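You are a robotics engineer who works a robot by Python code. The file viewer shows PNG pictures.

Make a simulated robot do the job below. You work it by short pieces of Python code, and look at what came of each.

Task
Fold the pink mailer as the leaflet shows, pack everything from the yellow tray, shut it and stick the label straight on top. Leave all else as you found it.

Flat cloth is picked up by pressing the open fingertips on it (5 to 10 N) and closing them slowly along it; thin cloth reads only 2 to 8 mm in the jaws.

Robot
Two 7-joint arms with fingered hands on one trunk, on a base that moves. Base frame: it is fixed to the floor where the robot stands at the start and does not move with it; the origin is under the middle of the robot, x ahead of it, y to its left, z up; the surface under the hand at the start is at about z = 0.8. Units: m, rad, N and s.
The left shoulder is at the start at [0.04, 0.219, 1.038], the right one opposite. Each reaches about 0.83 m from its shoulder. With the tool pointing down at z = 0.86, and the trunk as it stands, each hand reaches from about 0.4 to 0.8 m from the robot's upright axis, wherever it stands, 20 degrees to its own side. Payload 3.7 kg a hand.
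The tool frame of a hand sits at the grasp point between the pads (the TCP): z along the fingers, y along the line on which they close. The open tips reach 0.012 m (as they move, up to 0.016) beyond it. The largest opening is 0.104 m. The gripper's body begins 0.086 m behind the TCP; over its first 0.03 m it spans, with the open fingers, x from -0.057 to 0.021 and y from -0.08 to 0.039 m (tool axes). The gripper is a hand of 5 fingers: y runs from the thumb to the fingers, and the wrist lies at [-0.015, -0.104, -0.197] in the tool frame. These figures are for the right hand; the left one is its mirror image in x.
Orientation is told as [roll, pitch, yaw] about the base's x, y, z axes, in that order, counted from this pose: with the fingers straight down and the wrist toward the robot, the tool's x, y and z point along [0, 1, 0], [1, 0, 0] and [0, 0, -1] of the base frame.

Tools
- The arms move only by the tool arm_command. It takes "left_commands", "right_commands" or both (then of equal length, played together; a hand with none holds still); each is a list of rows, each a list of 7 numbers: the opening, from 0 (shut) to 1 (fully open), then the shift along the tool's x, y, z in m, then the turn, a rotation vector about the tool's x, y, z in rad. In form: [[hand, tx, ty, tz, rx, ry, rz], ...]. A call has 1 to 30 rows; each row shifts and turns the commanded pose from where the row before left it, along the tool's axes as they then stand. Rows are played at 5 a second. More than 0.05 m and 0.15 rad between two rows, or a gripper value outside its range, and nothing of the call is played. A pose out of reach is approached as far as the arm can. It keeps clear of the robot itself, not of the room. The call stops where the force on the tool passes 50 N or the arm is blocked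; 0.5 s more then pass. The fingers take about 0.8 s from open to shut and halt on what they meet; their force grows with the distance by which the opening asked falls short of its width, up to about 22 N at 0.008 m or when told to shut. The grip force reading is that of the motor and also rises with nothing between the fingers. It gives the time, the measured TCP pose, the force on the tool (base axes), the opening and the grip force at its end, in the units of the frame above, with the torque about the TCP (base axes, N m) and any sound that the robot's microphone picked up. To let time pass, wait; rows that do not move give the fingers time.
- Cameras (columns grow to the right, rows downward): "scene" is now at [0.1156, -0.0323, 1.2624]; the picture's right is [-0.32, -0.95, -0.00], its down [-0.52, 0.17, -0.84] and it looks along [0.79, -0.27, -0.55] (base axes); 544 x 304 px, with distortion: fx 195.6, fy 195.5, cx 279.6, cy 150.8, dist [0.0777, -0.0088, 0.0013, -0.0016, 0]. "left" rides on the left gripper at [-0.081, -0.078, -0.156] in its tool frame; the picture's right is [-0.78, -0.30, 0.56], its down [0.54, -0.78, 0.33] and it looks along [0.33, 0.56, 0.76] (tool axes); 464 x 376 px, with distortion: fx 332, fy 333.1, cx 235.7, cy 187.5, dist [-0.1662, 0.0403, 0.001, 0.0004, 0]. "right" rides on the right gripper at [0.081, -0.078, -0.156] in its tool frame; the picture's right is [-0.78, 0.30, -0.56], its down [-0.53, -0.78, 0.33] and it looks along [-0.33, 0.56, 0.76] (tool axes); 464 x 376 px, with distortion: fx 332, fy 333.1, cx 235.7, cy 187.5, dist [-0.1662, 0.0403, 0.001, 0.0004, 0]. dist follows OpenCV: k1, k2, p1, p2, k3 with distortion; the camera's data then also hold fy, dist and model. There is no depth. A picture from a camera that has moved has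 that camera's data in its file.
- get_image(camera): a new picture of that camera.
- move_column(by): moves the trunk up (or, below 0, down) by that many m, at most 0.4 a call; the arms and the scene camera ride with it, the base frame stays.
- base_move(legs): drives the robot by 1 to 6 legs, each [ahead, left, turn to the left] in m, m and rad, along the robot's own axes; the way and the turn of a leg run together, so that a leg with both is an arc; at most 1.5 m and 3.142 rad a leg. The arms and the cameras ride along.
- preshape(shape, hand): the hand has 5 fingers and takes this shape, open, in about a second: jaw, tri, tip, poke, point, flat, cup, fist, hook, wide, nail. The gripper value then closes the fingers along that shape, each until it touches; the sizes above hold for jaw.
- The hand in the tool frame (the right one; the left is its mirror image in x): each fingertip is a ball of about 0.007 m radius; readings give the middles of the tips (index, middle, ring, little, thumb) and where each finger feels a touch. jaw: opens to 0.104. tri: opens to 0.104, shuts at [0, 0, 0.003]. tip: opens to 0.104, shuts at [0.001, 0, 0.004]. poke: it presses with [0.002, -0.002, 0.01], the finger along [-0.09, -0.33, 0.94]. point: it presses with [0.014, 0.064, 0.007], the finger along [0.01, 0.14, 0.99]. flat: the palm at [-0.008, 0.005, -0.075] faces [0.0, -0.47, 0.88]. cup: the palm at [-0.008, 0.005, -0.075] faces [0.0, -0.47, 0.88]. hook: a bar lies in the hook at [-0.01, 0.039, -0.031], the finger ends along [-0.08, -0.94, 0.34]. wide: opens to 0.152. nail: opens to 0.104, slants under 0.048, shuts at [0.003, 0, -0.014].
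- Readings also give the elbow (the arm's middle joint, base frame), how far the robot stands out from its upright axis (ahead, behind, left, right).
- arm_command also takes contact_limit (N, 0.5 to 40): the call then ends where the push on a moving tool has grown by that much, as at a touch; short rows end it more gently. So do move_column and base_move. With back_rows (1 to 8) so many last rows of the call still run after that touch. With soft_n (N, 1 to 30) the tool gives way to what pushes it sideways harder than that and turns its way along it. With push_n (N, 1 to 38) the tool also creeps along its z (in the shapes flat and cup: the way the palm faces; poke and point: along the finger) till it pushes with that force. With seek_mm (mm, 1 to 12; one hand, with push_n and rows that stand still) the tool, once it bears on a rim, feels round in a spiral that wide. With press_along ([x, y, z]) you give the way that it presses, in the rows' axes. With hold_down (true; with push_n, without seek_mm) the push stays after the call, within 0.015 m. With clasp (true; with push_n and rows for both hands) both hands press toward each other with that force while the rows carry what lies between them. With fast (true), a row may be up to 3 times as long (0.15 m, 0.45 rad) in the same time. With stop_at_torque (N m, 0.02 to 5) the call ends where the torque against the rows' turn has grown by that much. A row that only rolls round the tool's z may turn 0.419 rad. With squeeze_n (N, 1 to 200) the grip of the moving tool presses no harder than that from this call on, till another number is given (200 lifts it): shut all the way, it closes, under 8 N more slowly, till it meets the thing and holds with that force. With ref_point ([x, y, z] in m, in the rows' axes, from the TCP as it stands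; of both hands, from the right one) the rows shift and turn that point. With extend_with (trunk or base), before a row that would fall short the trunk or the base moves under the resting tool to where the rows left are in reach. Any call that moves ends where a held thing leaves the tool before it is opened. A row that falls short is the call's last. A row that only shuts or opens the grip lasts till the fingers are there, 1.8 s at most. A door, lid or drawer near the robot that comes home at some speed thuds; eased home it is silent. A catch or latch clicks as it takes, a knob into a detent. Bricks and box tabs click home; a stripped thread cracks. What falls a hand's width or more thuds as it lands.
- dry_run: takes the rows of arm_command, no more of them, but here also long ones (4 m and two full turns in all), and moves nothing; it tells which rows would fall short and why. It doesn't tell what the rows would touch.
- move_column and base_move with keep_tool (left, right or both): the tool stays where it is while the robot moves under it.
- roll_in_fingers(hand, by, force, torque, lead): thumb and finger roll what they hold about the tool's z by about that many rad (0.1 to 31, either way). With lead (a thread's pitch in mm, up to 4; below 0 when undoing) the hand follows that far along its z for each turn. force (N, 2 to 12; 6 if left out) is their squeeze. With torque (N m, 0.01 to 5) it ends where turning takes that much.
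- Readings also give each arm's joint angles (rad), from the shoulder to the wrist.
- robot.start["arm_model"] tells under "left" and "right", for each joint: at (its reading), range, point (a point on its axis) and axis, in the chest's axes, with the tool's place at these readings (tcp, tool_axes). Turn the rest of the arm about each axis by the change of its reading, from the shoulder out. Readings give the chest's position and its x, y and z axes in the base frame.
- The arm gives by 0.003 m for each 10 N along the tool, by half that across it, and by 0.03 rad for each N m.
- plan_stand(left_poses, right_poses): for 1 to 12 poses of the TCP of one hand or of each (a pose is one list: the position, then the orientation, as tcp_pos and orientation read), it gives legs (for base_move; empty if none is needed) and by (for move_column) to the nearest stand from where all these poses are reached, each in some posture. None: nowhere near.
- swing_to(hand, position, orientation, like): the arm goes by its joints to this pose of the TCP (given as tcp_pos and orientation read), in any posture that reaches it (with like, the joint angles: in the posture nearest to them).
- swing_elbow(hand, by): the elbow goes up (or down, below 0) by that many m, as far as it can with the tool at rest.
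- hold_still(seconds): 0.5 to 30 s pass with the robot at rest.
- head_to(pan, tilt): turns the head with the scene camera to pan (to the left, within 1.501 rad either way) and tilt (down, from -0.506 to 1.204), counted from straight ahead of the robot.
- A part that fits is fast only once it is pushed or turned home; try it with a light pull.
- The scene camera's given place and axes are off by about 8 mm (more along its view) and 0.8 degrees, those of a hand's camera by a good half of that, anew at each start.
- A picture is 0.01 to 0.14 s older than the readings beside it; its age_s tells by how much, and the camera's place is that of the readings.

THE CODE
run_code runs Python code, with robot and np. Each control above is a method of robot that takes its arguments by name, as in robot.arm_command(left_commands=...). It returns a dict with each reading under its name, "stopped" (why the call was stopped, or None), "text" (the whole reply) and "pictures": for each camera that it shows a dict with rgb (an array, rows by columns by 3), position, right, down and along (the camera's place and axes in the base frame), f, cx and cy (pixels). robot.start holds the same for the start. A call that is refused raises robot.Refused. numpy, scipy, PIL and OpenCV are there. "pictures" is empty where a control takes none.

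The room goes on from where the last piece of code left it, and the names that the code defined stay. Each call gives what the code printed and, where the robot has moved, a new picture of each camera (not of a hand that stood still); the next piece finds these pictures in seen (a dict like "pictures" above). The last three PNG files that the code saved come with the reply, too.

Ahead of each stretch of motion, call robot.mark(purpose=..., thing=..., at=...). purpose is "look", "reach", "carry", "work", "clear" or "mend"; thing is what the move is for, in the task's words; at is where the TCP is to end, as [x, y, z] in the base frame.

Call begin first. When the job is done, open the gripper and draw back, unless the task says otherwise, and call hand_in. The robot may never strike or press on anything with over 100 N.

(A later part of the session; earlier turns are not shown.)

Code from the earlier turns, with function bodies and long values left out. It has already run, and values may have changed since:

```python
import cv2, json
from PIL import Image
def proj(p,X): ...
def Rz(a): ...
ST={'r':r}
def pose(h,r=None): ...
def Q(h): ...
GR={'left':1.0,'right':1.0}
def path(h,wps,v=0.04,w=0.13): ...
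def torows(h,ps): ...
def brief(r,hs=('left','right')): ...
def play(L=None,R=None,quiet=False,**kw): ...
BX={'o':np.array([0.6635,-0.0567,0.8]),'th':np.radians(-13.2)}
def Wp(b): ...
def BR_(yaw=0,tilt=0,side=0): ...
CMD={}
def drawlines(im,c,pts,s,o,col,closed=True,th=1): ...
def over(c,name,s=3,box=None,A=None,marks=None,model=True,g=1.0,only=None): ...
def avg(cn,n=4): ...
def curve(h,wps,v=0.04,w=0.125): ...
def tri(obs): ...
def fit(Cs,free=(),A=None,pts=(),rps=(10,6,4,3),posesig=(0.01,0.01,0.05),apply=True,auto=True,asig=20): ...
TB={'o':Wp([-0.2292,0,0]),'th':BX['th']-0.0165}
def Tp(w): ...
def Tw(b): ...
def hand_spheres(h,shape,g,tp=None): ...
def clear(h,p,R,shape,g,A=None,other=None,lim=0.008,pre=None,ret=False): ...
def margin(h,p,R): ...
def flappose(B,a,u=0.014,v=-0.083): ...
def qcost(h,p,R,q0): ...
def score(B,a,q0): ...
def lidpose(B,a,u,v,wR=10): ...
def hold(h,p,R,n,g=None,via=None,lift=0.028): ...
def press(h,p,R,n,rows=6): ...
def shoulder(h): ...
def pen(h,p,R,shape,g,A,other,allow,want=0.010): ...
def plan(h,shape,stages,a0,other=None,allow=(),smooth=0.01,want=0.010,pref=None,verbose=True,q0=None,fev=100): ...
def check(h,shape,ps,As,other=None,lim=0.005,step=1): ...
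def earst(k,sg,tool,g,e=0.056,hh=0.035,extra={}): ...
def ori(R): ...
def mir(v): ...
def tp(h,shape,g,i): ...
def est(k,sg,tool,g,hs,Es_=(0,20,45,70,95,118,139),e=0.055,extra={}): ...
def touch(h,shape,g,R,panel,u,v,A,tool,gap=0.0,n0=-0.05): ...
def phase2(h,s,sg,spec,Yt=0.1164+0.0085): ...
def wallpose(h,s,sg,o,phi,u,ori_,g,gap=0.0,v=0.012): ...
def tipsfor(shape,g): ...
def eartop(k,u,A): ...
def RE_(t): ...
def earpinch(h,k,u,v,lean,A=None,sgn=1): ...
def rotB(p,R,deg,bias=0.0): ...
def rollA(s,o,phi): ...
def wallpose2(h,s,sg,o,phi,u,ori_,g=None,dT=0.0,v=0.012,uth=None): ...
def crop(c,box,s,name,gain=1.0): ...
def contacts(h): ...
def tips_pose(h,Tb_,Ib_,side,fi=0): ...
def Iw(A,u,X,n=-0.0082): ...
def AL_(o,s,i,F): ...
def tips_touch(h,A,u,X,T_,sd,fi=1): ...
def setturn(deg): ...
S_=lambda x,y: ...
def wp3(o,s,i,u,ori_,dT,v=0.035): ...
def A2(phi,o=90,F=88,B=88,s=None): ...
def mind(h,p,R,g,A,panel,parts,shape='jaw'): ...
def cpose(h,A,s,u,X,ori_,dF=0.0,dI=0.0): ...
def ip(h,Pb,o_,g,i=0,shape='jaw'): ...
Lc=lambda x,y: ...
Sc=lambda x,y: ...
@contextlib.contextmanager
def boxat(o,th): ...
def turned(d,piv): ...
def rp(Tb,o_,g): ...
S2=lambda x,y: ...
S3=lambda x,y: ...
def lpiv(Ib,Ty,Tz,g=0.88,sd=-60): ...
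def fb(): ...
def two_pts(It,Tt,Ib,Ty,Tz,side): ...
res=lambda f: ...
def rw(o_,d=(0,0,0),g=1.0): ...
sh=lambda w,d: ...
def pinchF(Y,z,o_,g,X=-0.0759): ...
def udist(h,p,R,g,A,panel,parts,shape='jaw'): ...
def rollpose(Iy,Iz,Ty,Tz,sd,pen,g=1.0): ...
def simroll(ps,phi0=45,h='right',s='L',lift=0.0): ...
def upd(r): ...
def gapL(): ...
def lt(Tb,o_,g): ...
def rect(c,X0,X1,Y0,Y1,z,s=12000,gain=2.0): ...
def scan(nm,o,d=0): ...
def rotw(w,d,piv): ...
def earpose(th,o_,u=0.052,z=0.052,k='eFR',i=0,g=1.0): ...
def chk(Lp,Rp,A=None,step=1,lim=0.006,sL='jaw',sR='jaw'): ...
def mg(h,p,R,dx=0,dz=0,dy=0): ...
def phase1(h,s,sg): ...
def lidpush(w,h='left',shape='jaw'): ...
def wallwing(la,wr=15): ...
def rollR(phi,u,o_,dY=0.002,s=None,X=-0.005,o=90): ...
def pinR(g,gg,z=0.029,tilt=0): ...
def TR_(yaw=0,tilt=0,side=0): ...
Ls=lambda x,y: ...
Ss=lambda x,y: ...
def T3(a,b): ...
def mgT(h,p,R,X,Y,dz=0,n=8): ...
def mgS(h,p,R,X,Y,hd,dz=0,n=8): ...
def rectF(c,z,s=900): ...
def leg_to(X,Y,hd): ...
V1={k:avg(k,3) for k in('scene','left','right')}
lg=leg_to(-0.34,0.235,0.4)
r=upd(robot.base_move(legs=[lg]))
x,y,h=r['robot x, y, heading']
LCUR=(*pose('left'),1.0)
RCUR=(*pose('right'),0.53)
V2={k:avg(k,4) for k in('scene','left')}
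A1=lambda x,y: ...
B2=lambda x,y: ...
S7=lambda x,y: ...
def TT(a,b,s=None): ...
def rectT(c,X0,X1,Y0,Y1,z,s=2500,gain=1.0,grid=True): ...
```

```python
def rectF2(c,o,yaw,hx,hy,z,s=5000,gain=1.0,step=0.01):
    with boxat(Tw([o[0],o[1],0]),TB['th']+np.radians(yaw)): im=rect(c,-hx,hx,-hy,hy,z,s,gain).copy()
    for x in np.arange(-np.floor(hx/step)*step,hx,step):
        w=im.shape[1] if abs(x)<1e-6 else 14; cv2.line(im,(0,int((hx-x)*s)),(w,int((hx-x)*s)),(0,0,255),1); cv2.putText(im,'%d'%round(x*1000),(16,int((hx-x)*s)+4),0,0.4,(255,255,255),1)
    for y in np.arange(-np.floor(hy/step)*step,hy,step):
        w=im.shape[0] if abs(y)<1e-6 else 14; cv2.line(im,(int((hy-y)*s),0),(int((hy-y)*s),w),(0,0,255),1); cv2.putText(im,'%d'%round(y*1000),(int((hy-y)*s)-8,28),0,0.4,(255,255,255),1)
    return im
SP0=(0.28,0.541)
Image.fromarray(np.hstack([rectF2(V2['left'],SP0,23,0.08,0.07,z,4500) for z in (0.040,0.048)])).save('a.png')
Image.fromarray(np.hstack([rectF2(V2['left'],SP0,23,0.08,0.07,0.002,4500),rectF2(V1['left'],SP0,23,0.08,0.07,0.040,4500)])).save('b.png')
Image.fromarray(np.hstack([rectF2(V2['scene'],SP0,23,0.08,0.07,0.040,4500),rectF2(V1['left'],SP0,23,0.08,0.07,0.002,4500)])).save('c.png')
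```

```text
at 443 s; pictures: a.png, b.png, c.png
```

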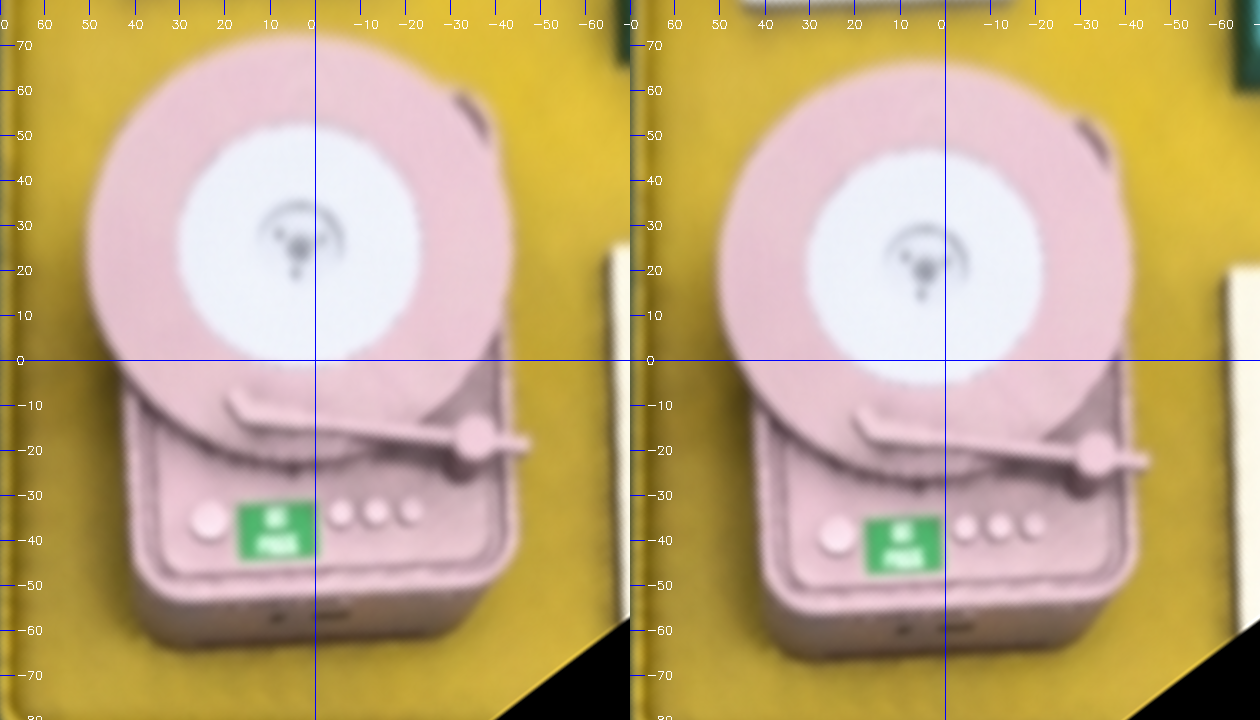

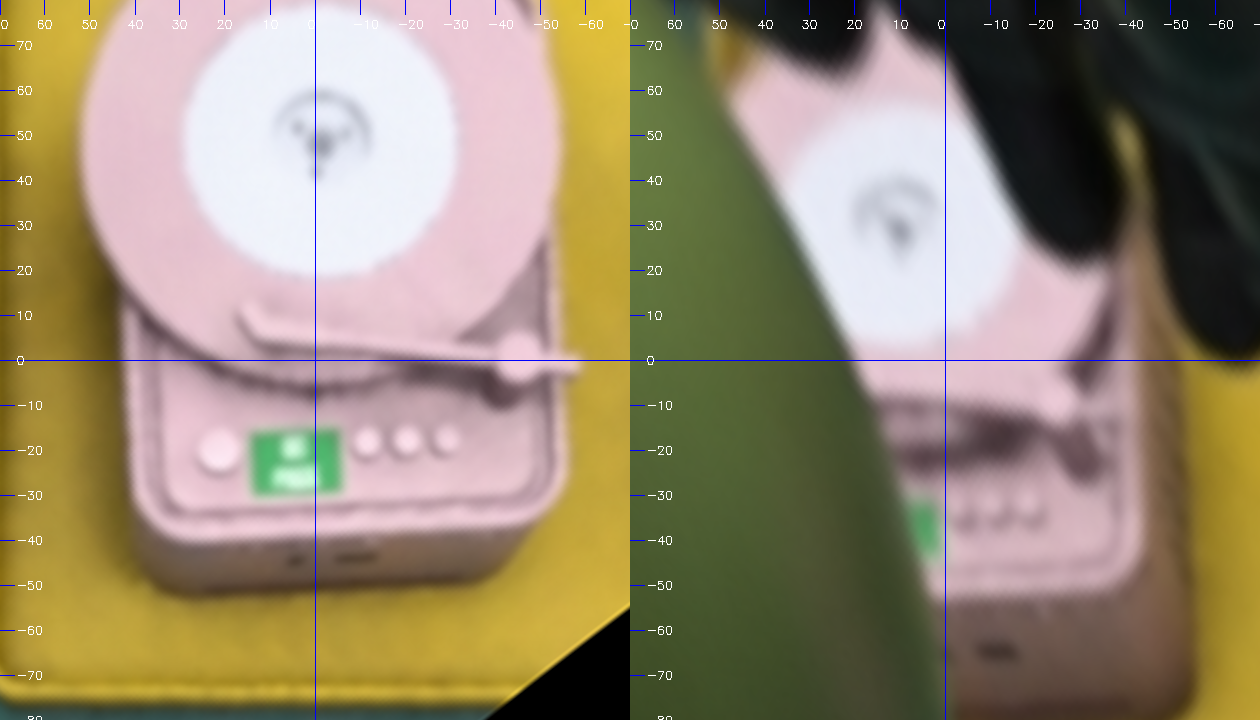

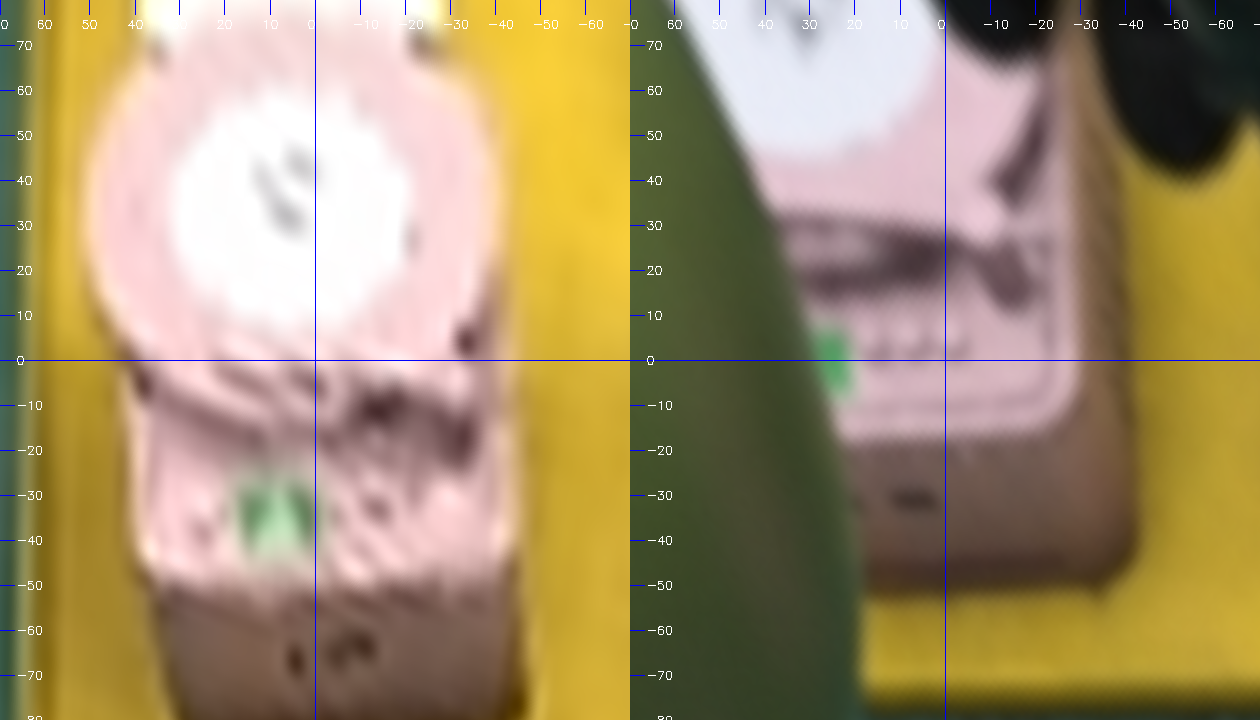

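```python
V2['right']=avg('right',6); V2['left']=avg('left',8); V2['scene']=avg('scene',8)
def edgeprof(c,a,b,z=0.005,name=''):
    # profile on the vertical plane through the edge a-b (table frame)
    a=np.array(a);b=np.array(b); zs=np.arange(0.02,-0.016,-0.0005); out=[]
    for zz in zs:
        P_=np.array([Tw([*(a+(b-a)*t),zz]) for t in np.linspace(0.2,0.8,30)]); uv=proj(c,P_).astype(np.float32)
        v=cv2.remap(c['rgb'].astype(np.float32),uv[None,:,0],uv[None,:,1],cv2.INTER_LINEAR)[0].mean(0); out.append(v)
    out=np.array(out); print(name,'px/mm %.2f'%(np.linalg.norm(proj(c,Tw([*a,0.01]))-proj(c,Tw([*a,0])))/10)); print(' R',out[::2,0].round().astype(int).tolist()); print(' B',out[::2,2].round().astype(int).tolist())
edgeprof(V1['left'],(0.263,0.445),(0.304,0.357),name='rec front V1')
edgeprof(V2['left'],(0.353,0.487),(0.29,0.457),name='rec left V2')
edgeprof(V2['right'],(0.263,0.445),(0.304,0.357),name='rec front right cam')
edgeprof(V2['right'],(0.304,0.357),(0.394,0.398),name='rec right side right cam')
edgeprof(V2['left'],(0.367,0.628),(0.396,0.564),name='guide front V2')
crop(V2['right'],(100,0,270,70),8,'a.png',1.2)
```

```text
rec front V1 px/mm 0.49
 R [236, 241, 246, 249, 250, 250, 250, 250, 250, 248, 243, 228, 208, 183, 156, 131, 119, 115, 121, 133, 146, 156, 164, 170, 174, 178, 181, 183, 186, 188, 189, 191, 191, 192, 193, 193]
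 B [213, 219, 225, 229, 231, 233, 233, 234, 233, 230, 223, 206, 184, 155, 122, 91, 70, 55, 49, 49, 49, 49, 48, 47, 46, 46, 45, 46, 46, 46, 46, 46, 46, 46, 46, 46]
rec left V2 px/mm 0.51
 R [254, 254, 254, 254, 254, 254, 255, 255, 255, 254, 253, 250, 244, 233, 219, 201, 182, 163, 147, 136, 131, 132, 137, 144, 151, 158, 163, 167, 170, 173, 175, 177, 179, 181, 183, 185]
 B [243, 243, 243, 242, 242, 241, 241, 240, 239, 237, 234, 229, 221, 207, 189, 167, 143, 119, 97, 78, 66, 59, 56, 55, 56, 56, 56, 56, 56, 55, 55, 55, 55, 56, 56, 57]
rec front right cam px/mm 0.59
 R [234, 235, 234, 231, 232, 237, 243, 247, 247, 241, 226, 199, 164, 128, 103, 92, 98, 114, 133, 150, 162, 169, 172, 173, 173, 171, 164, 154, 139, 124, 110, 97, 86, 75, 63, 53]
 B [212, 213, 212, 210, 211, 216, 222, 227, 227, 221, 204, 176, 138, 97, 65, 45, 39, 40, 45, 48, 49, 48, 46, 45, 46, 46, 45, 40, 34, 28, 23, 19, 17, 15, 13, 12]
rec right side right cam px/mm 0.58
 R [243, 245, 246, 247, 247, 247, 247, 247, 246, 243, 237, 226, 210, 189, 165, 142, 121, 109, 106, 110, 120, 131, 141, 149, 154, 158, 161, 163, 165, 166, 167, 169, 171, 174, 176, 178]
 B [215, 219, 222, 224, 225, 226, 226, 226, 225, 221, 214, 202, 184, 160, 132, 103, 77, 57, 45, 40, 40, 42, 44, 45, 45, 45, 44, 43, 42, 41, 40, 40, 41, 43, 45, 48]
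guide front V2 px/mm 0.49
 R [239, 242, 246, 250, 253, 254, 254, 254, 254, 254, 252, 247, 234, 214, 191, 170, 157, 156, 163, 173, 183, 191, 197, 202, 206, 209, 212, 215, 217, 219, 221, 222, 223, 224, 226, 227]
 B [239, 242, 247, 250, 253, 254, 254, 254, 254, 254, 251, 244, 228, 201, 169, 137, 110, 93, 83, 78, 74, 71, 68, 66, 66, 65, 66, 66, 67, 68, 70, 73, 78, 85, 94, 105]
at 443 s; pictures: a.png
```

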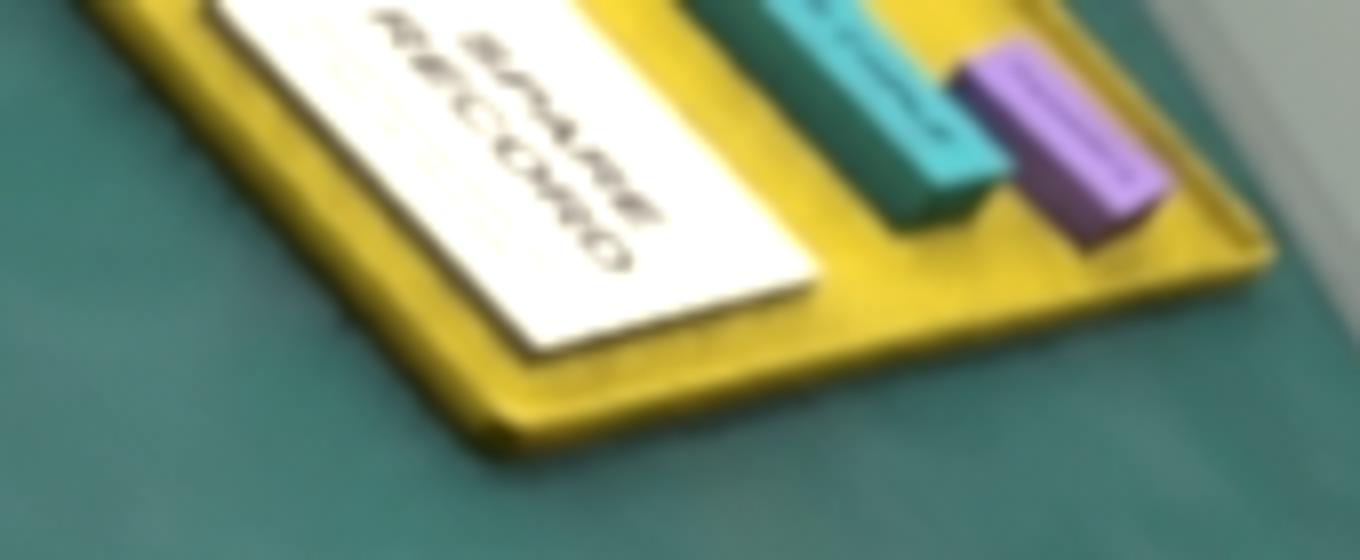

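```python
print([mgS('left',LCUR[0],LCUR[1],-0.34,0.235,hd) for hd in (0,-19,-38)])
robot.mark(purpose='reach',thing='speaker in the yellow tray',at=LCUR[0].tolist())
r=upd(robot.base_move(legs=[[0,0,float(np.radians(-37.5))]],keep_tool='left')); brief(r); x,y,h=r['robot x, y, heading']; print(Tp(np.array([x,y,0])),np.degrees(h-TB['th']))
LCUR=(*pose('left'),1.0); RCUR=(*pose('right'),0.53); print(Tp(LCUR[0]),Tp(RCUR[0]),Q('left'),r['left_elbow'])
C={k:avg(k,4) for k in('scene','right','left')}
over(C['scene'],'a.png',5,(100,80,380,240)); over(V2['right'],'b.png',2.5); over(C['right'],'c.png',2.5)
```

```text
['0.71', '0.49', '0.23']
t 449.2 stopped: None
  left [0.7738 0.5351 0.9947] [ 0.01  -0.088 -0.141] F [-0.5, 0.3, 0.0] T [-0.02, 0.0, 0.02] w 0.104 ff 0.0
  right [ 0.3128 -0.2066  0.9414] [ 0.019 -0.169 -0.112] F [0.9, 0.5, 0.2] T [0.04, -0.01, 0.04] w 0.0549 ff 0.0
[-0.3381  0.2378 -0.8019] -36.88377185180891
[0.1992 0.6081 0.1928] [-0.077  -0.2204  0.1395] [ 2.337  2.285 -1.583  2.091  1.063 -1.634  0.337] [0.4653, 0.6767, 0.9911]
at 449 s; pictures: scene, right, a.png, b.png, c.png
```

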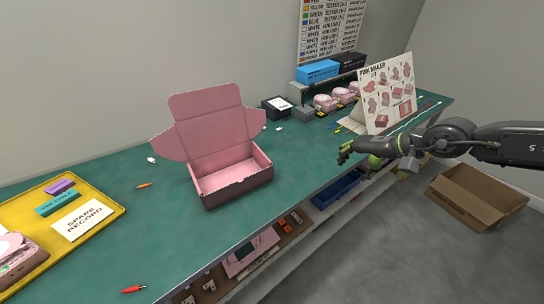

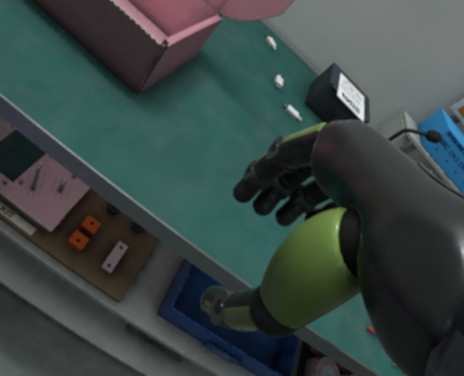

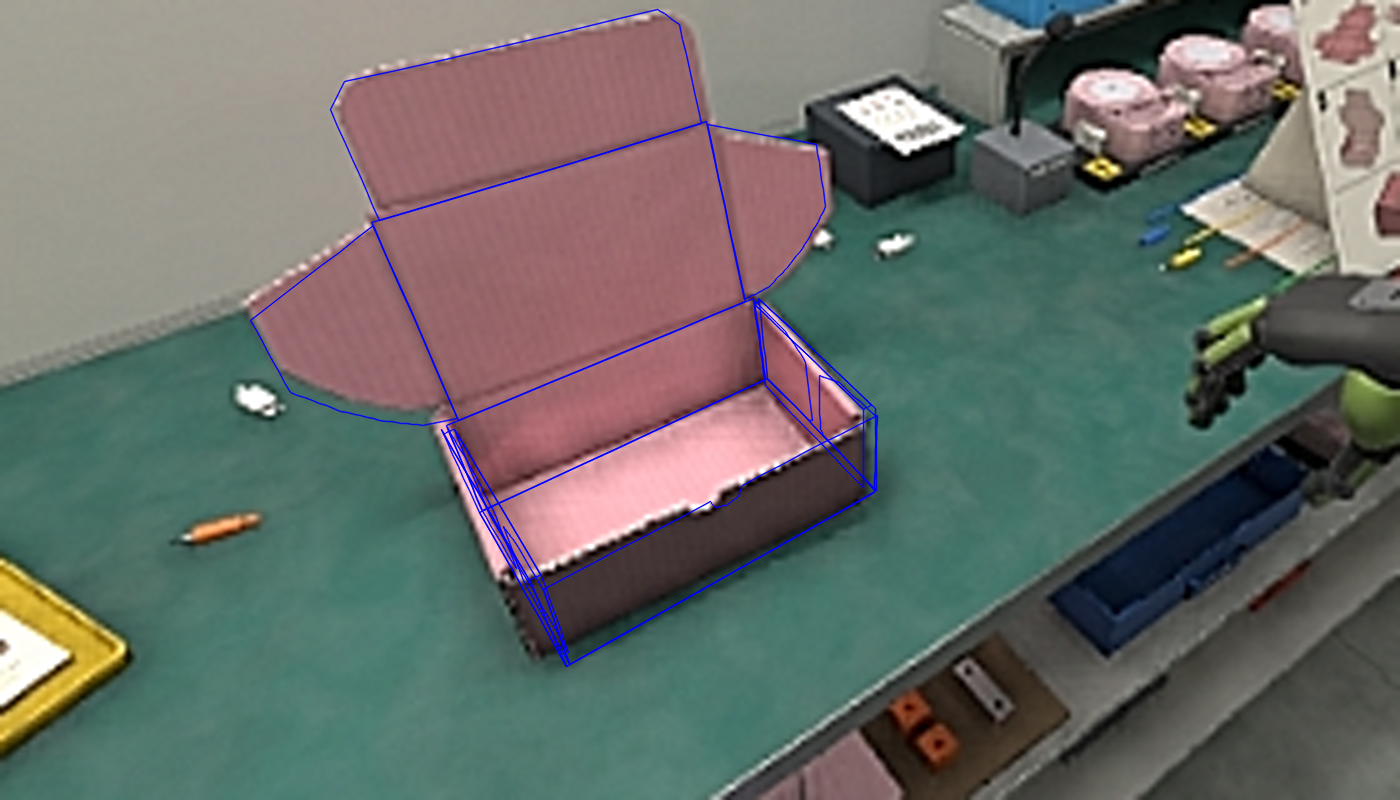

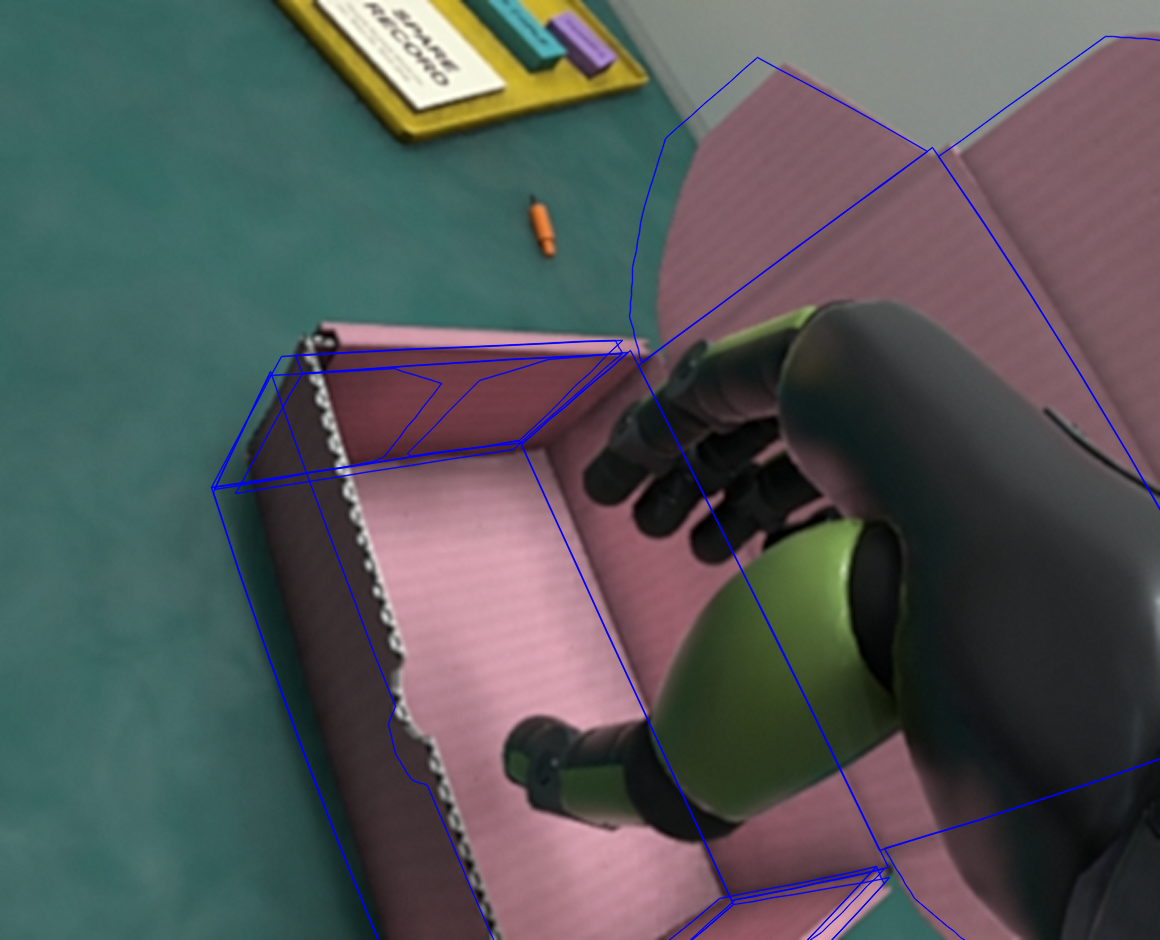

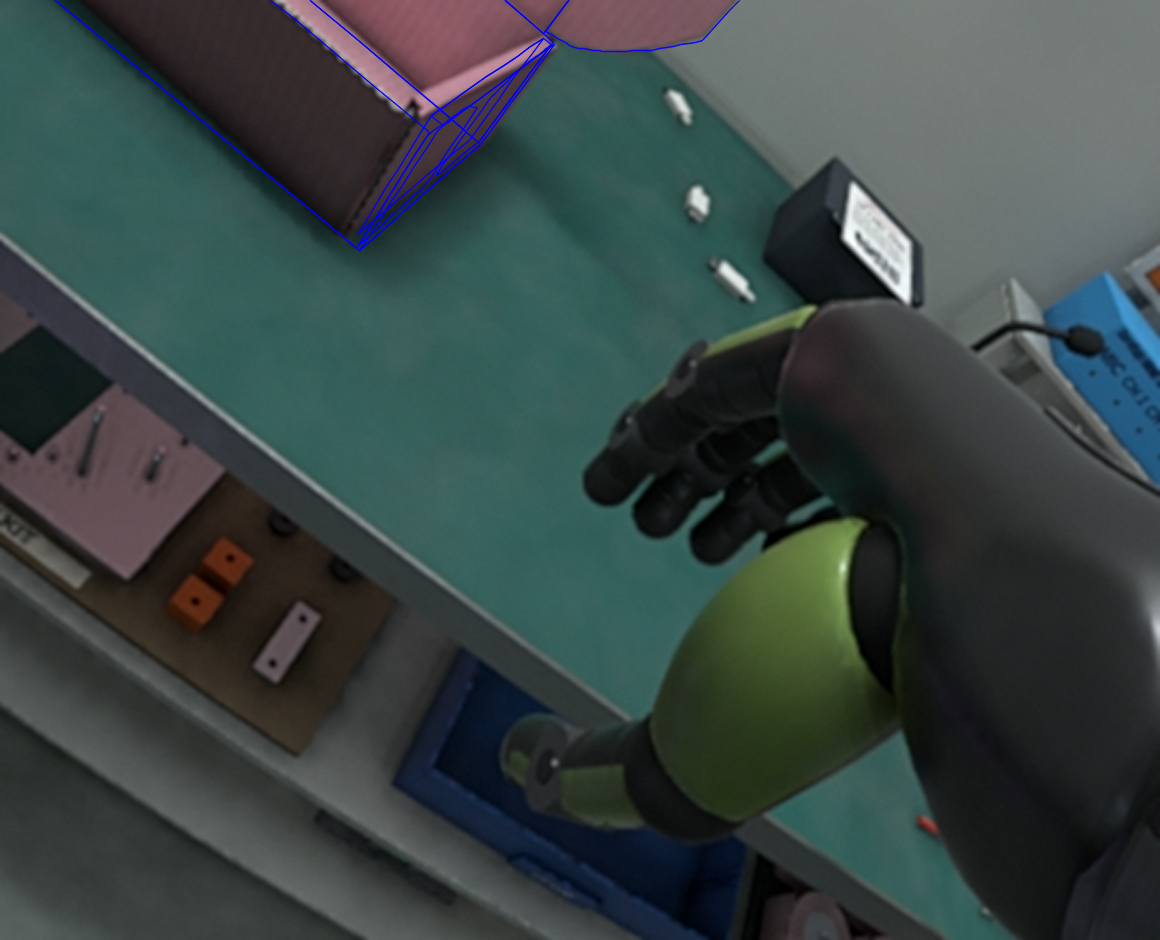

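```python
S5=lambda x,y:(100+x/5,80+y/5)
pts=[(C['scene'],'base',(-0.0759,0.1164),S5(537,657)),(C['scene'],'F',(0.0813,-0.1145),S5(505,580)),(C['scene'],'base',(0.0747,-0.1087),S5(765,383)),(C['scene'],'lid',(0.142,0.108),S5(372,218)),(C['scene'],'lid',(0.142,-0.108),S5(712,122)),(C['scene'],'F',(0.0703,0),S5(703,508)),
(V2['right'],'base',(0.0747,0.1087),Lc(540,448)),(V2['right'],'F',(0.0813,-0.1145),Lc(307,342)),(V2['right'],'oL',(0.083,0.0759),Lc(322,325)),(V2['right'],'oL',(0.083,-0.0759),Lc(648,343)),(V2['right'],'base',(0.0747,-0.1087),Lc(730,897)),(V2['right'],'lid',(0.142,0.108),Lc(948,148)),(V2['right'],'F',(0.0813,-0.011),Lc(400,660)),(V2['right'],'F',(0.0813,0.011),Lc(430,740)),
(C['right'],'F',(0,0.1145),Lc(343,232)),(C['right'],'F',(0.0813,0.1145),Lc(412,118)),(C['right'],'oR',(0.083,0.0759),Lc(555,40))]
fit([C['scene']],['F','B','lid','oL','oR'],pts=pts,auto=False,posesig=(0.02,0.02,0.2),asig=4)
print(Tp(BX['o']),np.degrees(BX['th']-TB['th']))
over(C['scene'],'a.png',5,(100,80,380,240)); over(V2['right'],'b.png',2.5)
def TF(o,yaw,p): return Tw(np.r_[np.array(o)+Rz(np.radians(yaw))[:2,:2]@np.array(p[:2]),p[2]])
SPC=TF(SP0,23,[0.0045,-0.0005,0]); print(Tp(SPC))
spc=Tp(SPC)[:2]
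GS=(TF(spc,25,[-0.022,0,0.021]),TR_(25-90,0,0),1.0)
PS=(Wp([0.002-0.022,-0.044,0.0215]),BR_(-90,0,0),0.82)
print(margin('left',*GS[:2]),margin('left',*PS[:2]),clear('left',*PS[:2],'jaw',0.82,lim=0.015),'|',clear('left',*PS[:2],'jaw',0.90,lim=0.015))
```

```text
n [] rms 2.32 shift(box axes) [0.0082 0.0045] turn -4.16 {'F': (np.float64(85.8), np.float64(0.6)), 'B': (np.float64(88.4), np.float64(2.4)), 'lid': (np.float64(-4.7), np.float64(3.9)), 'oL': (np.float64(88.5), np.float64(0.7)), 'oR': (np.float64(90.7), np.float64(1.4))}
[0.2082 0.0245 0.    ] -4.160569561751673
[0.2843 0.5423 0.    ]
0.44 0.89 little2/iR- -2, little3/iR- -1, little2/eBR+ 3, ring2/iR- 4, little3/eBR+ 4, ring3/iR- 5, little2/oR+ 5, index2/iR- 5, middle1/iR- 5, little3/oR+ 6, index3/iR- 6, middle2/iR- 6, ring1/iR- 7, index1/iR- 8, middle3/iR- 8, middle3/base+ 8, ring2/eBR+ 9, index3/base+ 9, ring3/eBR+ 10, thumb3/base+ 10, index2/eFR+ 10, middle3/table 10, ring2/oR+ 10, middle1/eFR+ 11, index3/eFR+ 11, index3/table 11, ring3/oR+ 11, index2/oR+ 11, little1/iR- 11, thumb3/table 12, middle2/eFR+ 12, middle1/oR+ 12, ring1/eBR+ 12, index3/oR+ 12, ring3/base+ 13, middle2/oR+ 13, middle3/eFR+ 13, index1/eFR+ 13, ring1/oR+ 13, little1/sR+ 13, little2/sR+ 14, middle1/sR+ 14, index1/oR+ 14, ring1/sR+ 14, middle3/oR+ 14, ring2/eFR+ 14, ring3/table 14 | little2/iR- -3, little3/iR- -2, ring2/iR- 2, little2/eBR+ 2, ring3/iR- 3, index2/iR- 3, little3/eBR+ 3, little2/oR+ 3, index3/iR- 4, middle3/iR- 4, little3/oR+ 4, middle2/iR- 5, middle1/iR- 6, ring2/eBR+ 7, ring1/iR- 8, ring3/eBR+ 8, index2/eFR+ 8, middle3/base+ 8, ring2/oR+ 8, index3/eFR+ 9, middle3/eFR+ 9, index3/base+ 9, index1/iR- 9, ring3/oR+ 9, index2/oR+ 10, middle2/eFR+ 10, thumb3/base+ 10, middle3/table 10, index3/oR+ 11, middle3/oR+ 11, middle1/eFR+ 11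, index3/table 11, middle2/oR+ 11, thumb3/table 12, middle1/oR+ 12, ring3/base+ 13, ring2/eFR+ 13, ring1/eBR+ 13, ring3/eFR+ 13, little1/iR- 14, ring1/oR+ 14, middle1/sR+ 14, ring3/table 14, middle3/eBR+ 15, index1/eFR+ 15, little2/sR+ 15
at 449 s; pictures: a.png, b.png
```

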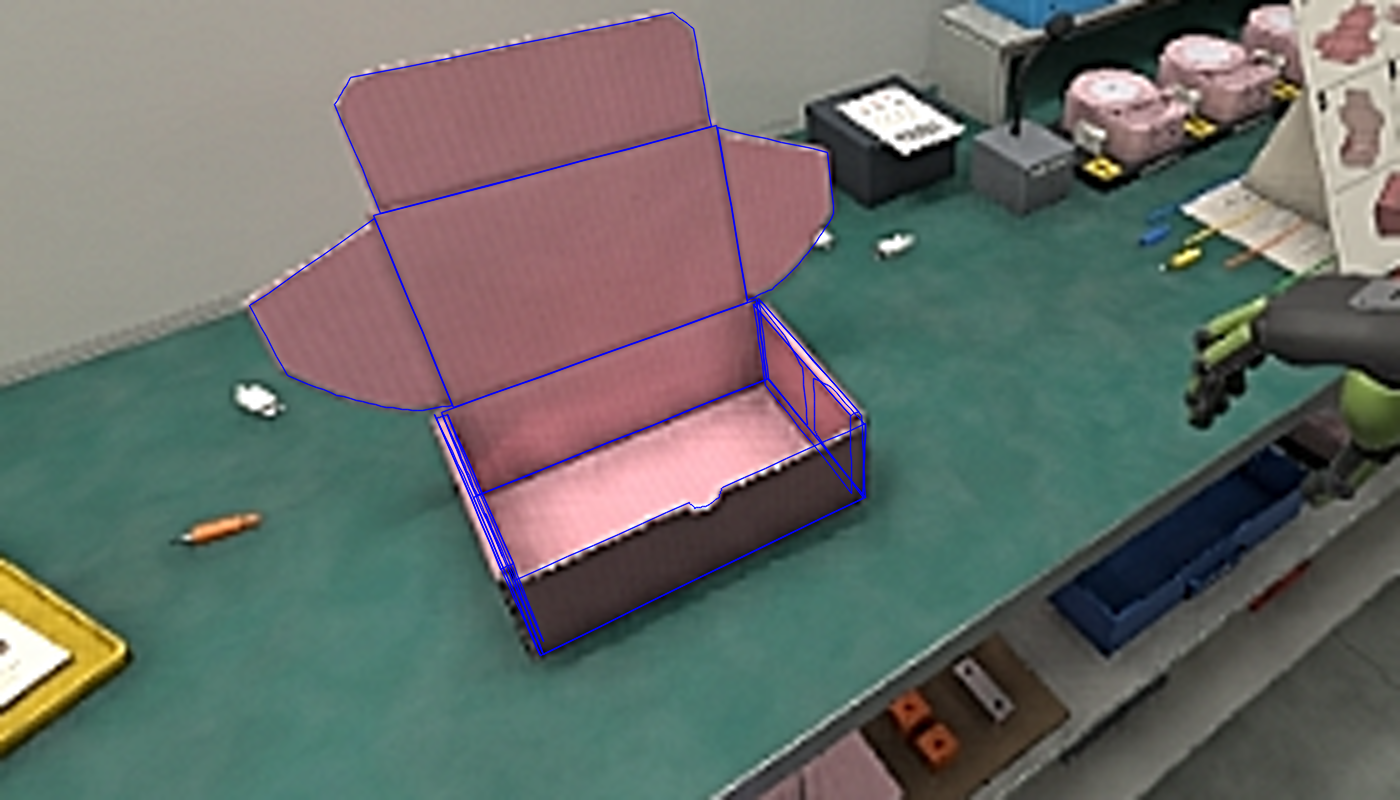

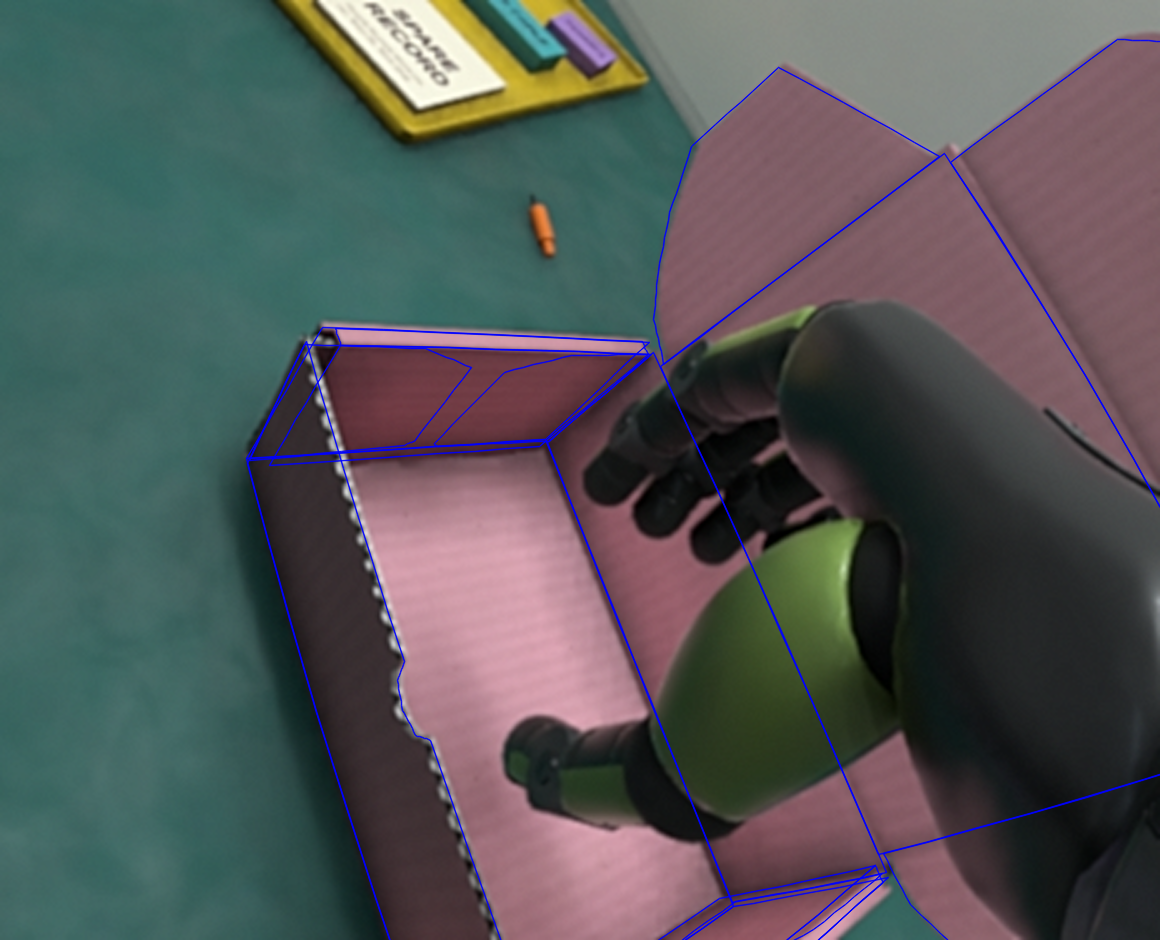

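```python
def dryok(h,ps):
    if len(ps)>30:
        idx=np.unique(np.linspace(0,len(ps)-1,30).round().astype(int)); ps=[ps[i] for i in idx]
    t=robot.dry_run(**{h+'_commands':torows(h,ps)})['text']; ok='every row is in reach' in t
    if not ok: print(h,t[:420])
    return ok
up=lambda w,dz,g=None:(w[0]+[0,0,dz],w[1],w[2] if g is None else g)
PS=(Wp([0.002-0.022,-0.040,0.0215]),BR_(-90,0,0),0.0)
CMD['left']=None
A_=curve('left',[up(GS,0.075)],v=0.03)
CMD['left']=None
rest=[up(GS,0.03),GS,up(GS,0.06),(Tw([0.19,0.33,0.135]),TR_(-75,0,0),1.0),(Wp([-0.03,0.08,0.135]),BR_(-88,0,0),1.0),up(PS,0.10,1.0),up(PS,0,1.0)]
print(len(A_),dryok('left',A_+rest))
```

```text
10 True
at 449 s; pictures: scene
```

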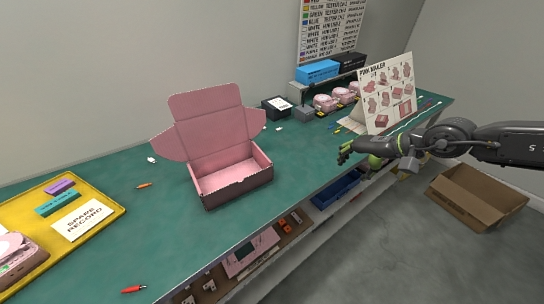

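```python
robot.mark(purpose='reach',thing='speaker',at=GS[0].tolist())
r=play(L=curve('left',[up(GS,0.06)],v=0.03)); LCUR=up(GS,0.06)
def objlines(c,name,objs,s=2.5,g=1.0,marks=None,box=None,model=False):
    im=over(c,None,s,box,model=model,g=g,marks=marks); o=np.zeros(2) if box is None else np.array(box[:2],float)
    for (cx,cy),yaw,hx,hy,z in objs:
        P_=np.array([TF((cx,cy),yaw,[a*hx,b*hy,z]) for a,b in((1,1),(1,-1),(-1,-1),(-1,1))]); drawlines(im,c,P_,s,o,(255,0,0))
    Image.fromarray(im).save(name)
REC=((0.3285,0.422),24.5,0.0495,0.049,0.0062); GUI=((0.425,0.616),24.5,0.0475,0.0345,0.005); TEAL=((0.431,0.472),24,0.017,0.0425,0.0175); PUR=((0.505,0.472),30,0.019,0.0275,0.016)
SPK=(tuple(spc),25,0.0565,0.0425,0.040)
c=avg('left',3); objlines(c,'c.png',[REC,GUI,TEAL,PUR,SPK],marks=[GS[0]+GS[1]@tp('left','jaw',1,i) for i in range(5)]); V3=c
```

```text
t 451.6 stopped: None
  left [0.8206 0.4465 0.8824] [ 0.002 -0.002 -1.368] F [0.4, -0.3, -0.1] T [-0.01, -0.02, 0.04] w 0.104 ff 0.0
  > left joints allow a turn about the tool's z of: [2.094, -3.665]
at 452 s; pictures: scene, left, c.png
```

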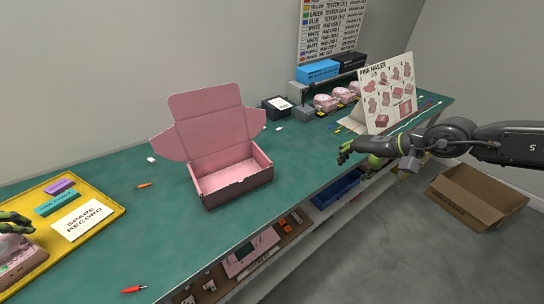

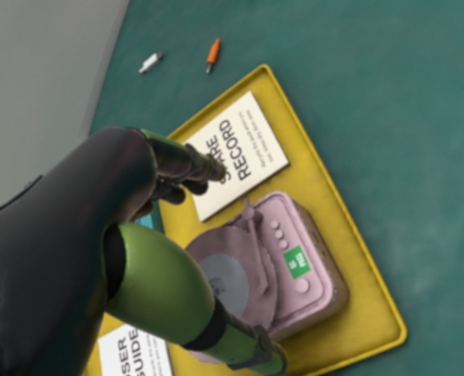

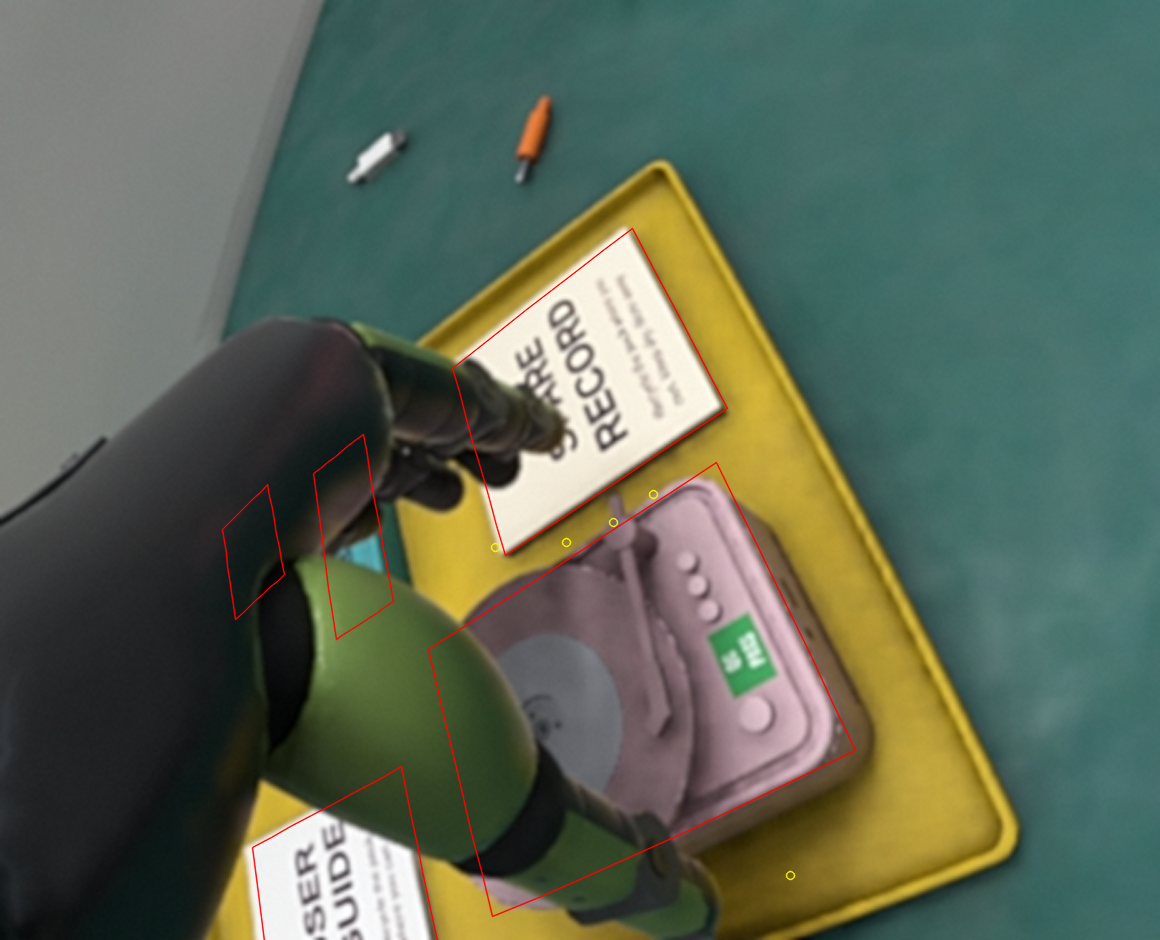

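```python
CMD['left']=LCUR[:2]
r=play(L=path('left',[GS],v=0.015),quiet=True); fb()
if not r['stopped'] and abs(r['left_force'][2])<3:
    CMD['left']=GS[:2]; r=play(L=[up(GS,0,0.8),up(GS,0,0.6),up(GS,0,0.6),up(GS,0,0.6)]); print(r['left_fingertips'])
    robot.mark(purpose='carry',thing='speaker',at=PS[0].tolist())
    CMD['left']=GS[:2]; r=play(L=[up(GS,0.004,0.6),up(GS,0.012,0.6),up(GS,0.025,0.6),up(GS,0.04,0.6)]); LCUR=up(GS,0.04,0.6)
c=avg('left',3); objlines(c,'c.png',[SPK[:4]+(0.08,)])
```

```text
FL [ 1.2 -0.9  3. ] FR [-0.6 -0.1 -0.7]
 cL [[0.033, 0.4719, 0.0544], None, None, None, [-0.0033, 0.5491, 0.0425]] 
 cR None
at 453 s; pictures: scene, left, c.png
```

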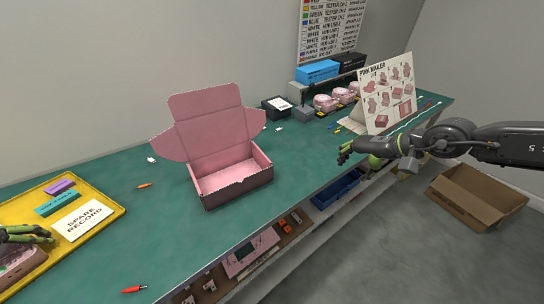

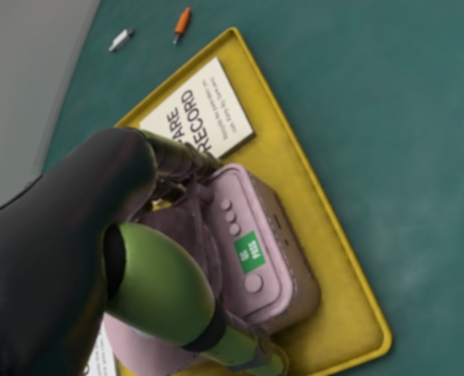

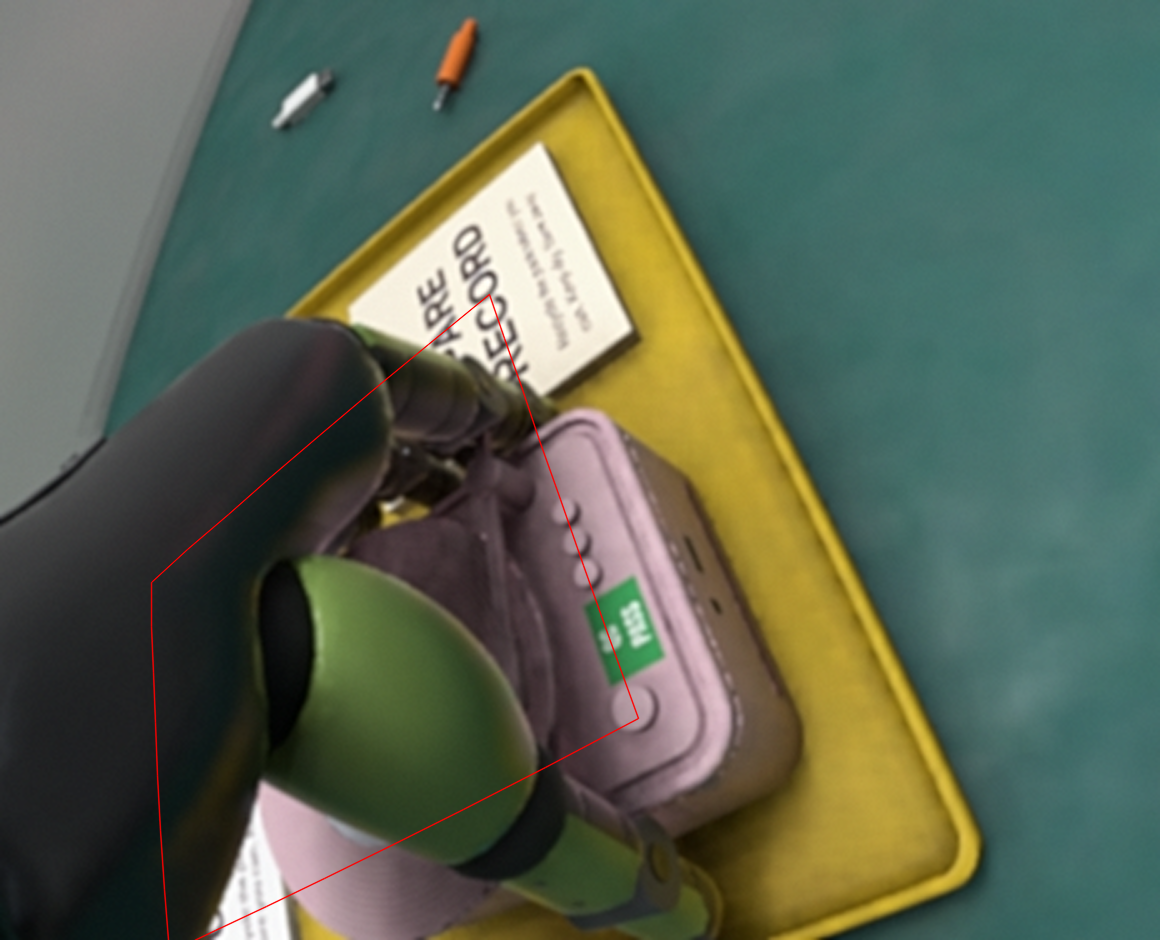

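```python
r=ST['r']; print(r['left_touch'],r['left_fingertips'],Tp(pose('left')[0]))
for g in (1.0,0.9,0.82):
    S,rr,nm=hand_spheres('left','jaw',g)
    for part,sg in(('index',1),('middle',1),('thumb',-1)):
        m=np.array([n.startswith(part) for n in nm]); out=[]
        for z in (0.003,-0.005,-0.012,-0.02,-0.028,-0.035):
            k=m&(np.abs(S[:,2]-z)<rr); out.append(round(1000*np.min(sg*S[k,1]-np.sqrt(rr[k]**2-(S[k,2]-z)**2)),1))
        print(g,part,out)
```

```text
[[-0.007, 0.0404, -0.0308], None, None, None, [-0.001, -0.0448, -0.0191]] [[-0.0057, 0.0603, 0.0022], [0.0109, 0.0591, 0.0042], [0.0278, 0.0601, 0.0], [0.0433, 0.0531, -0.0173], [0.0005, -0.0606, 0.0012]] [0.2646 0.5322 0.0235]
1.0 index [np.float64(51.5), np.float64(48.7), np.float64(44.8), np.float64(41.7), np.float64(38.8), np.float64(35.4)]
1.0 middle [np.float64(51.1), np.float64(48.5), np.float64(45.2), np.float64(42.3), np.float64(39.5), np.float64(36.4)]
1.0 thumb [np.float64(52.5), np.float64(52.1), np.float64(51.0), np.float64(47.7), np.float64(44.8), np.float64(41.9)]
0.9 index [np.float64(46.8), np.float64(46.7), np.float64(45.9), np.float64(43.2), np.float64(40.8), np.float64(37.2)]
0.9 middle [np.float64(47.0), np.float64(46.0), np.float64(44.2), np.float64(43.7), np.float64(42.7), np.float64(41.0)]
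0.9 thumb [np.float64(47.3), np.float64(47.2), np.float64(46.3), np.float64(43.4), np.float64(41.0), np.float64(38.5)]
0.82 index [np.float64(42.7), np.float64(43.8), np.float64(44.2), np.float64(42.9), np.float64(41.4), np.float64(39.0)]
0.82 middle [np.float64(42.8), np.float64(42.8), np.float64(42.0), np.float64(42.1), np.float64(42.1), np.float64(41.5)]
0.82 thumb [np.float64(43.2), np.float64(43.2), np.float64(42.5), np.float64(40.7), np.float64(39.2), np.float64(38.3)]
at 453 s; pictures: none, as the robot has not moved
```

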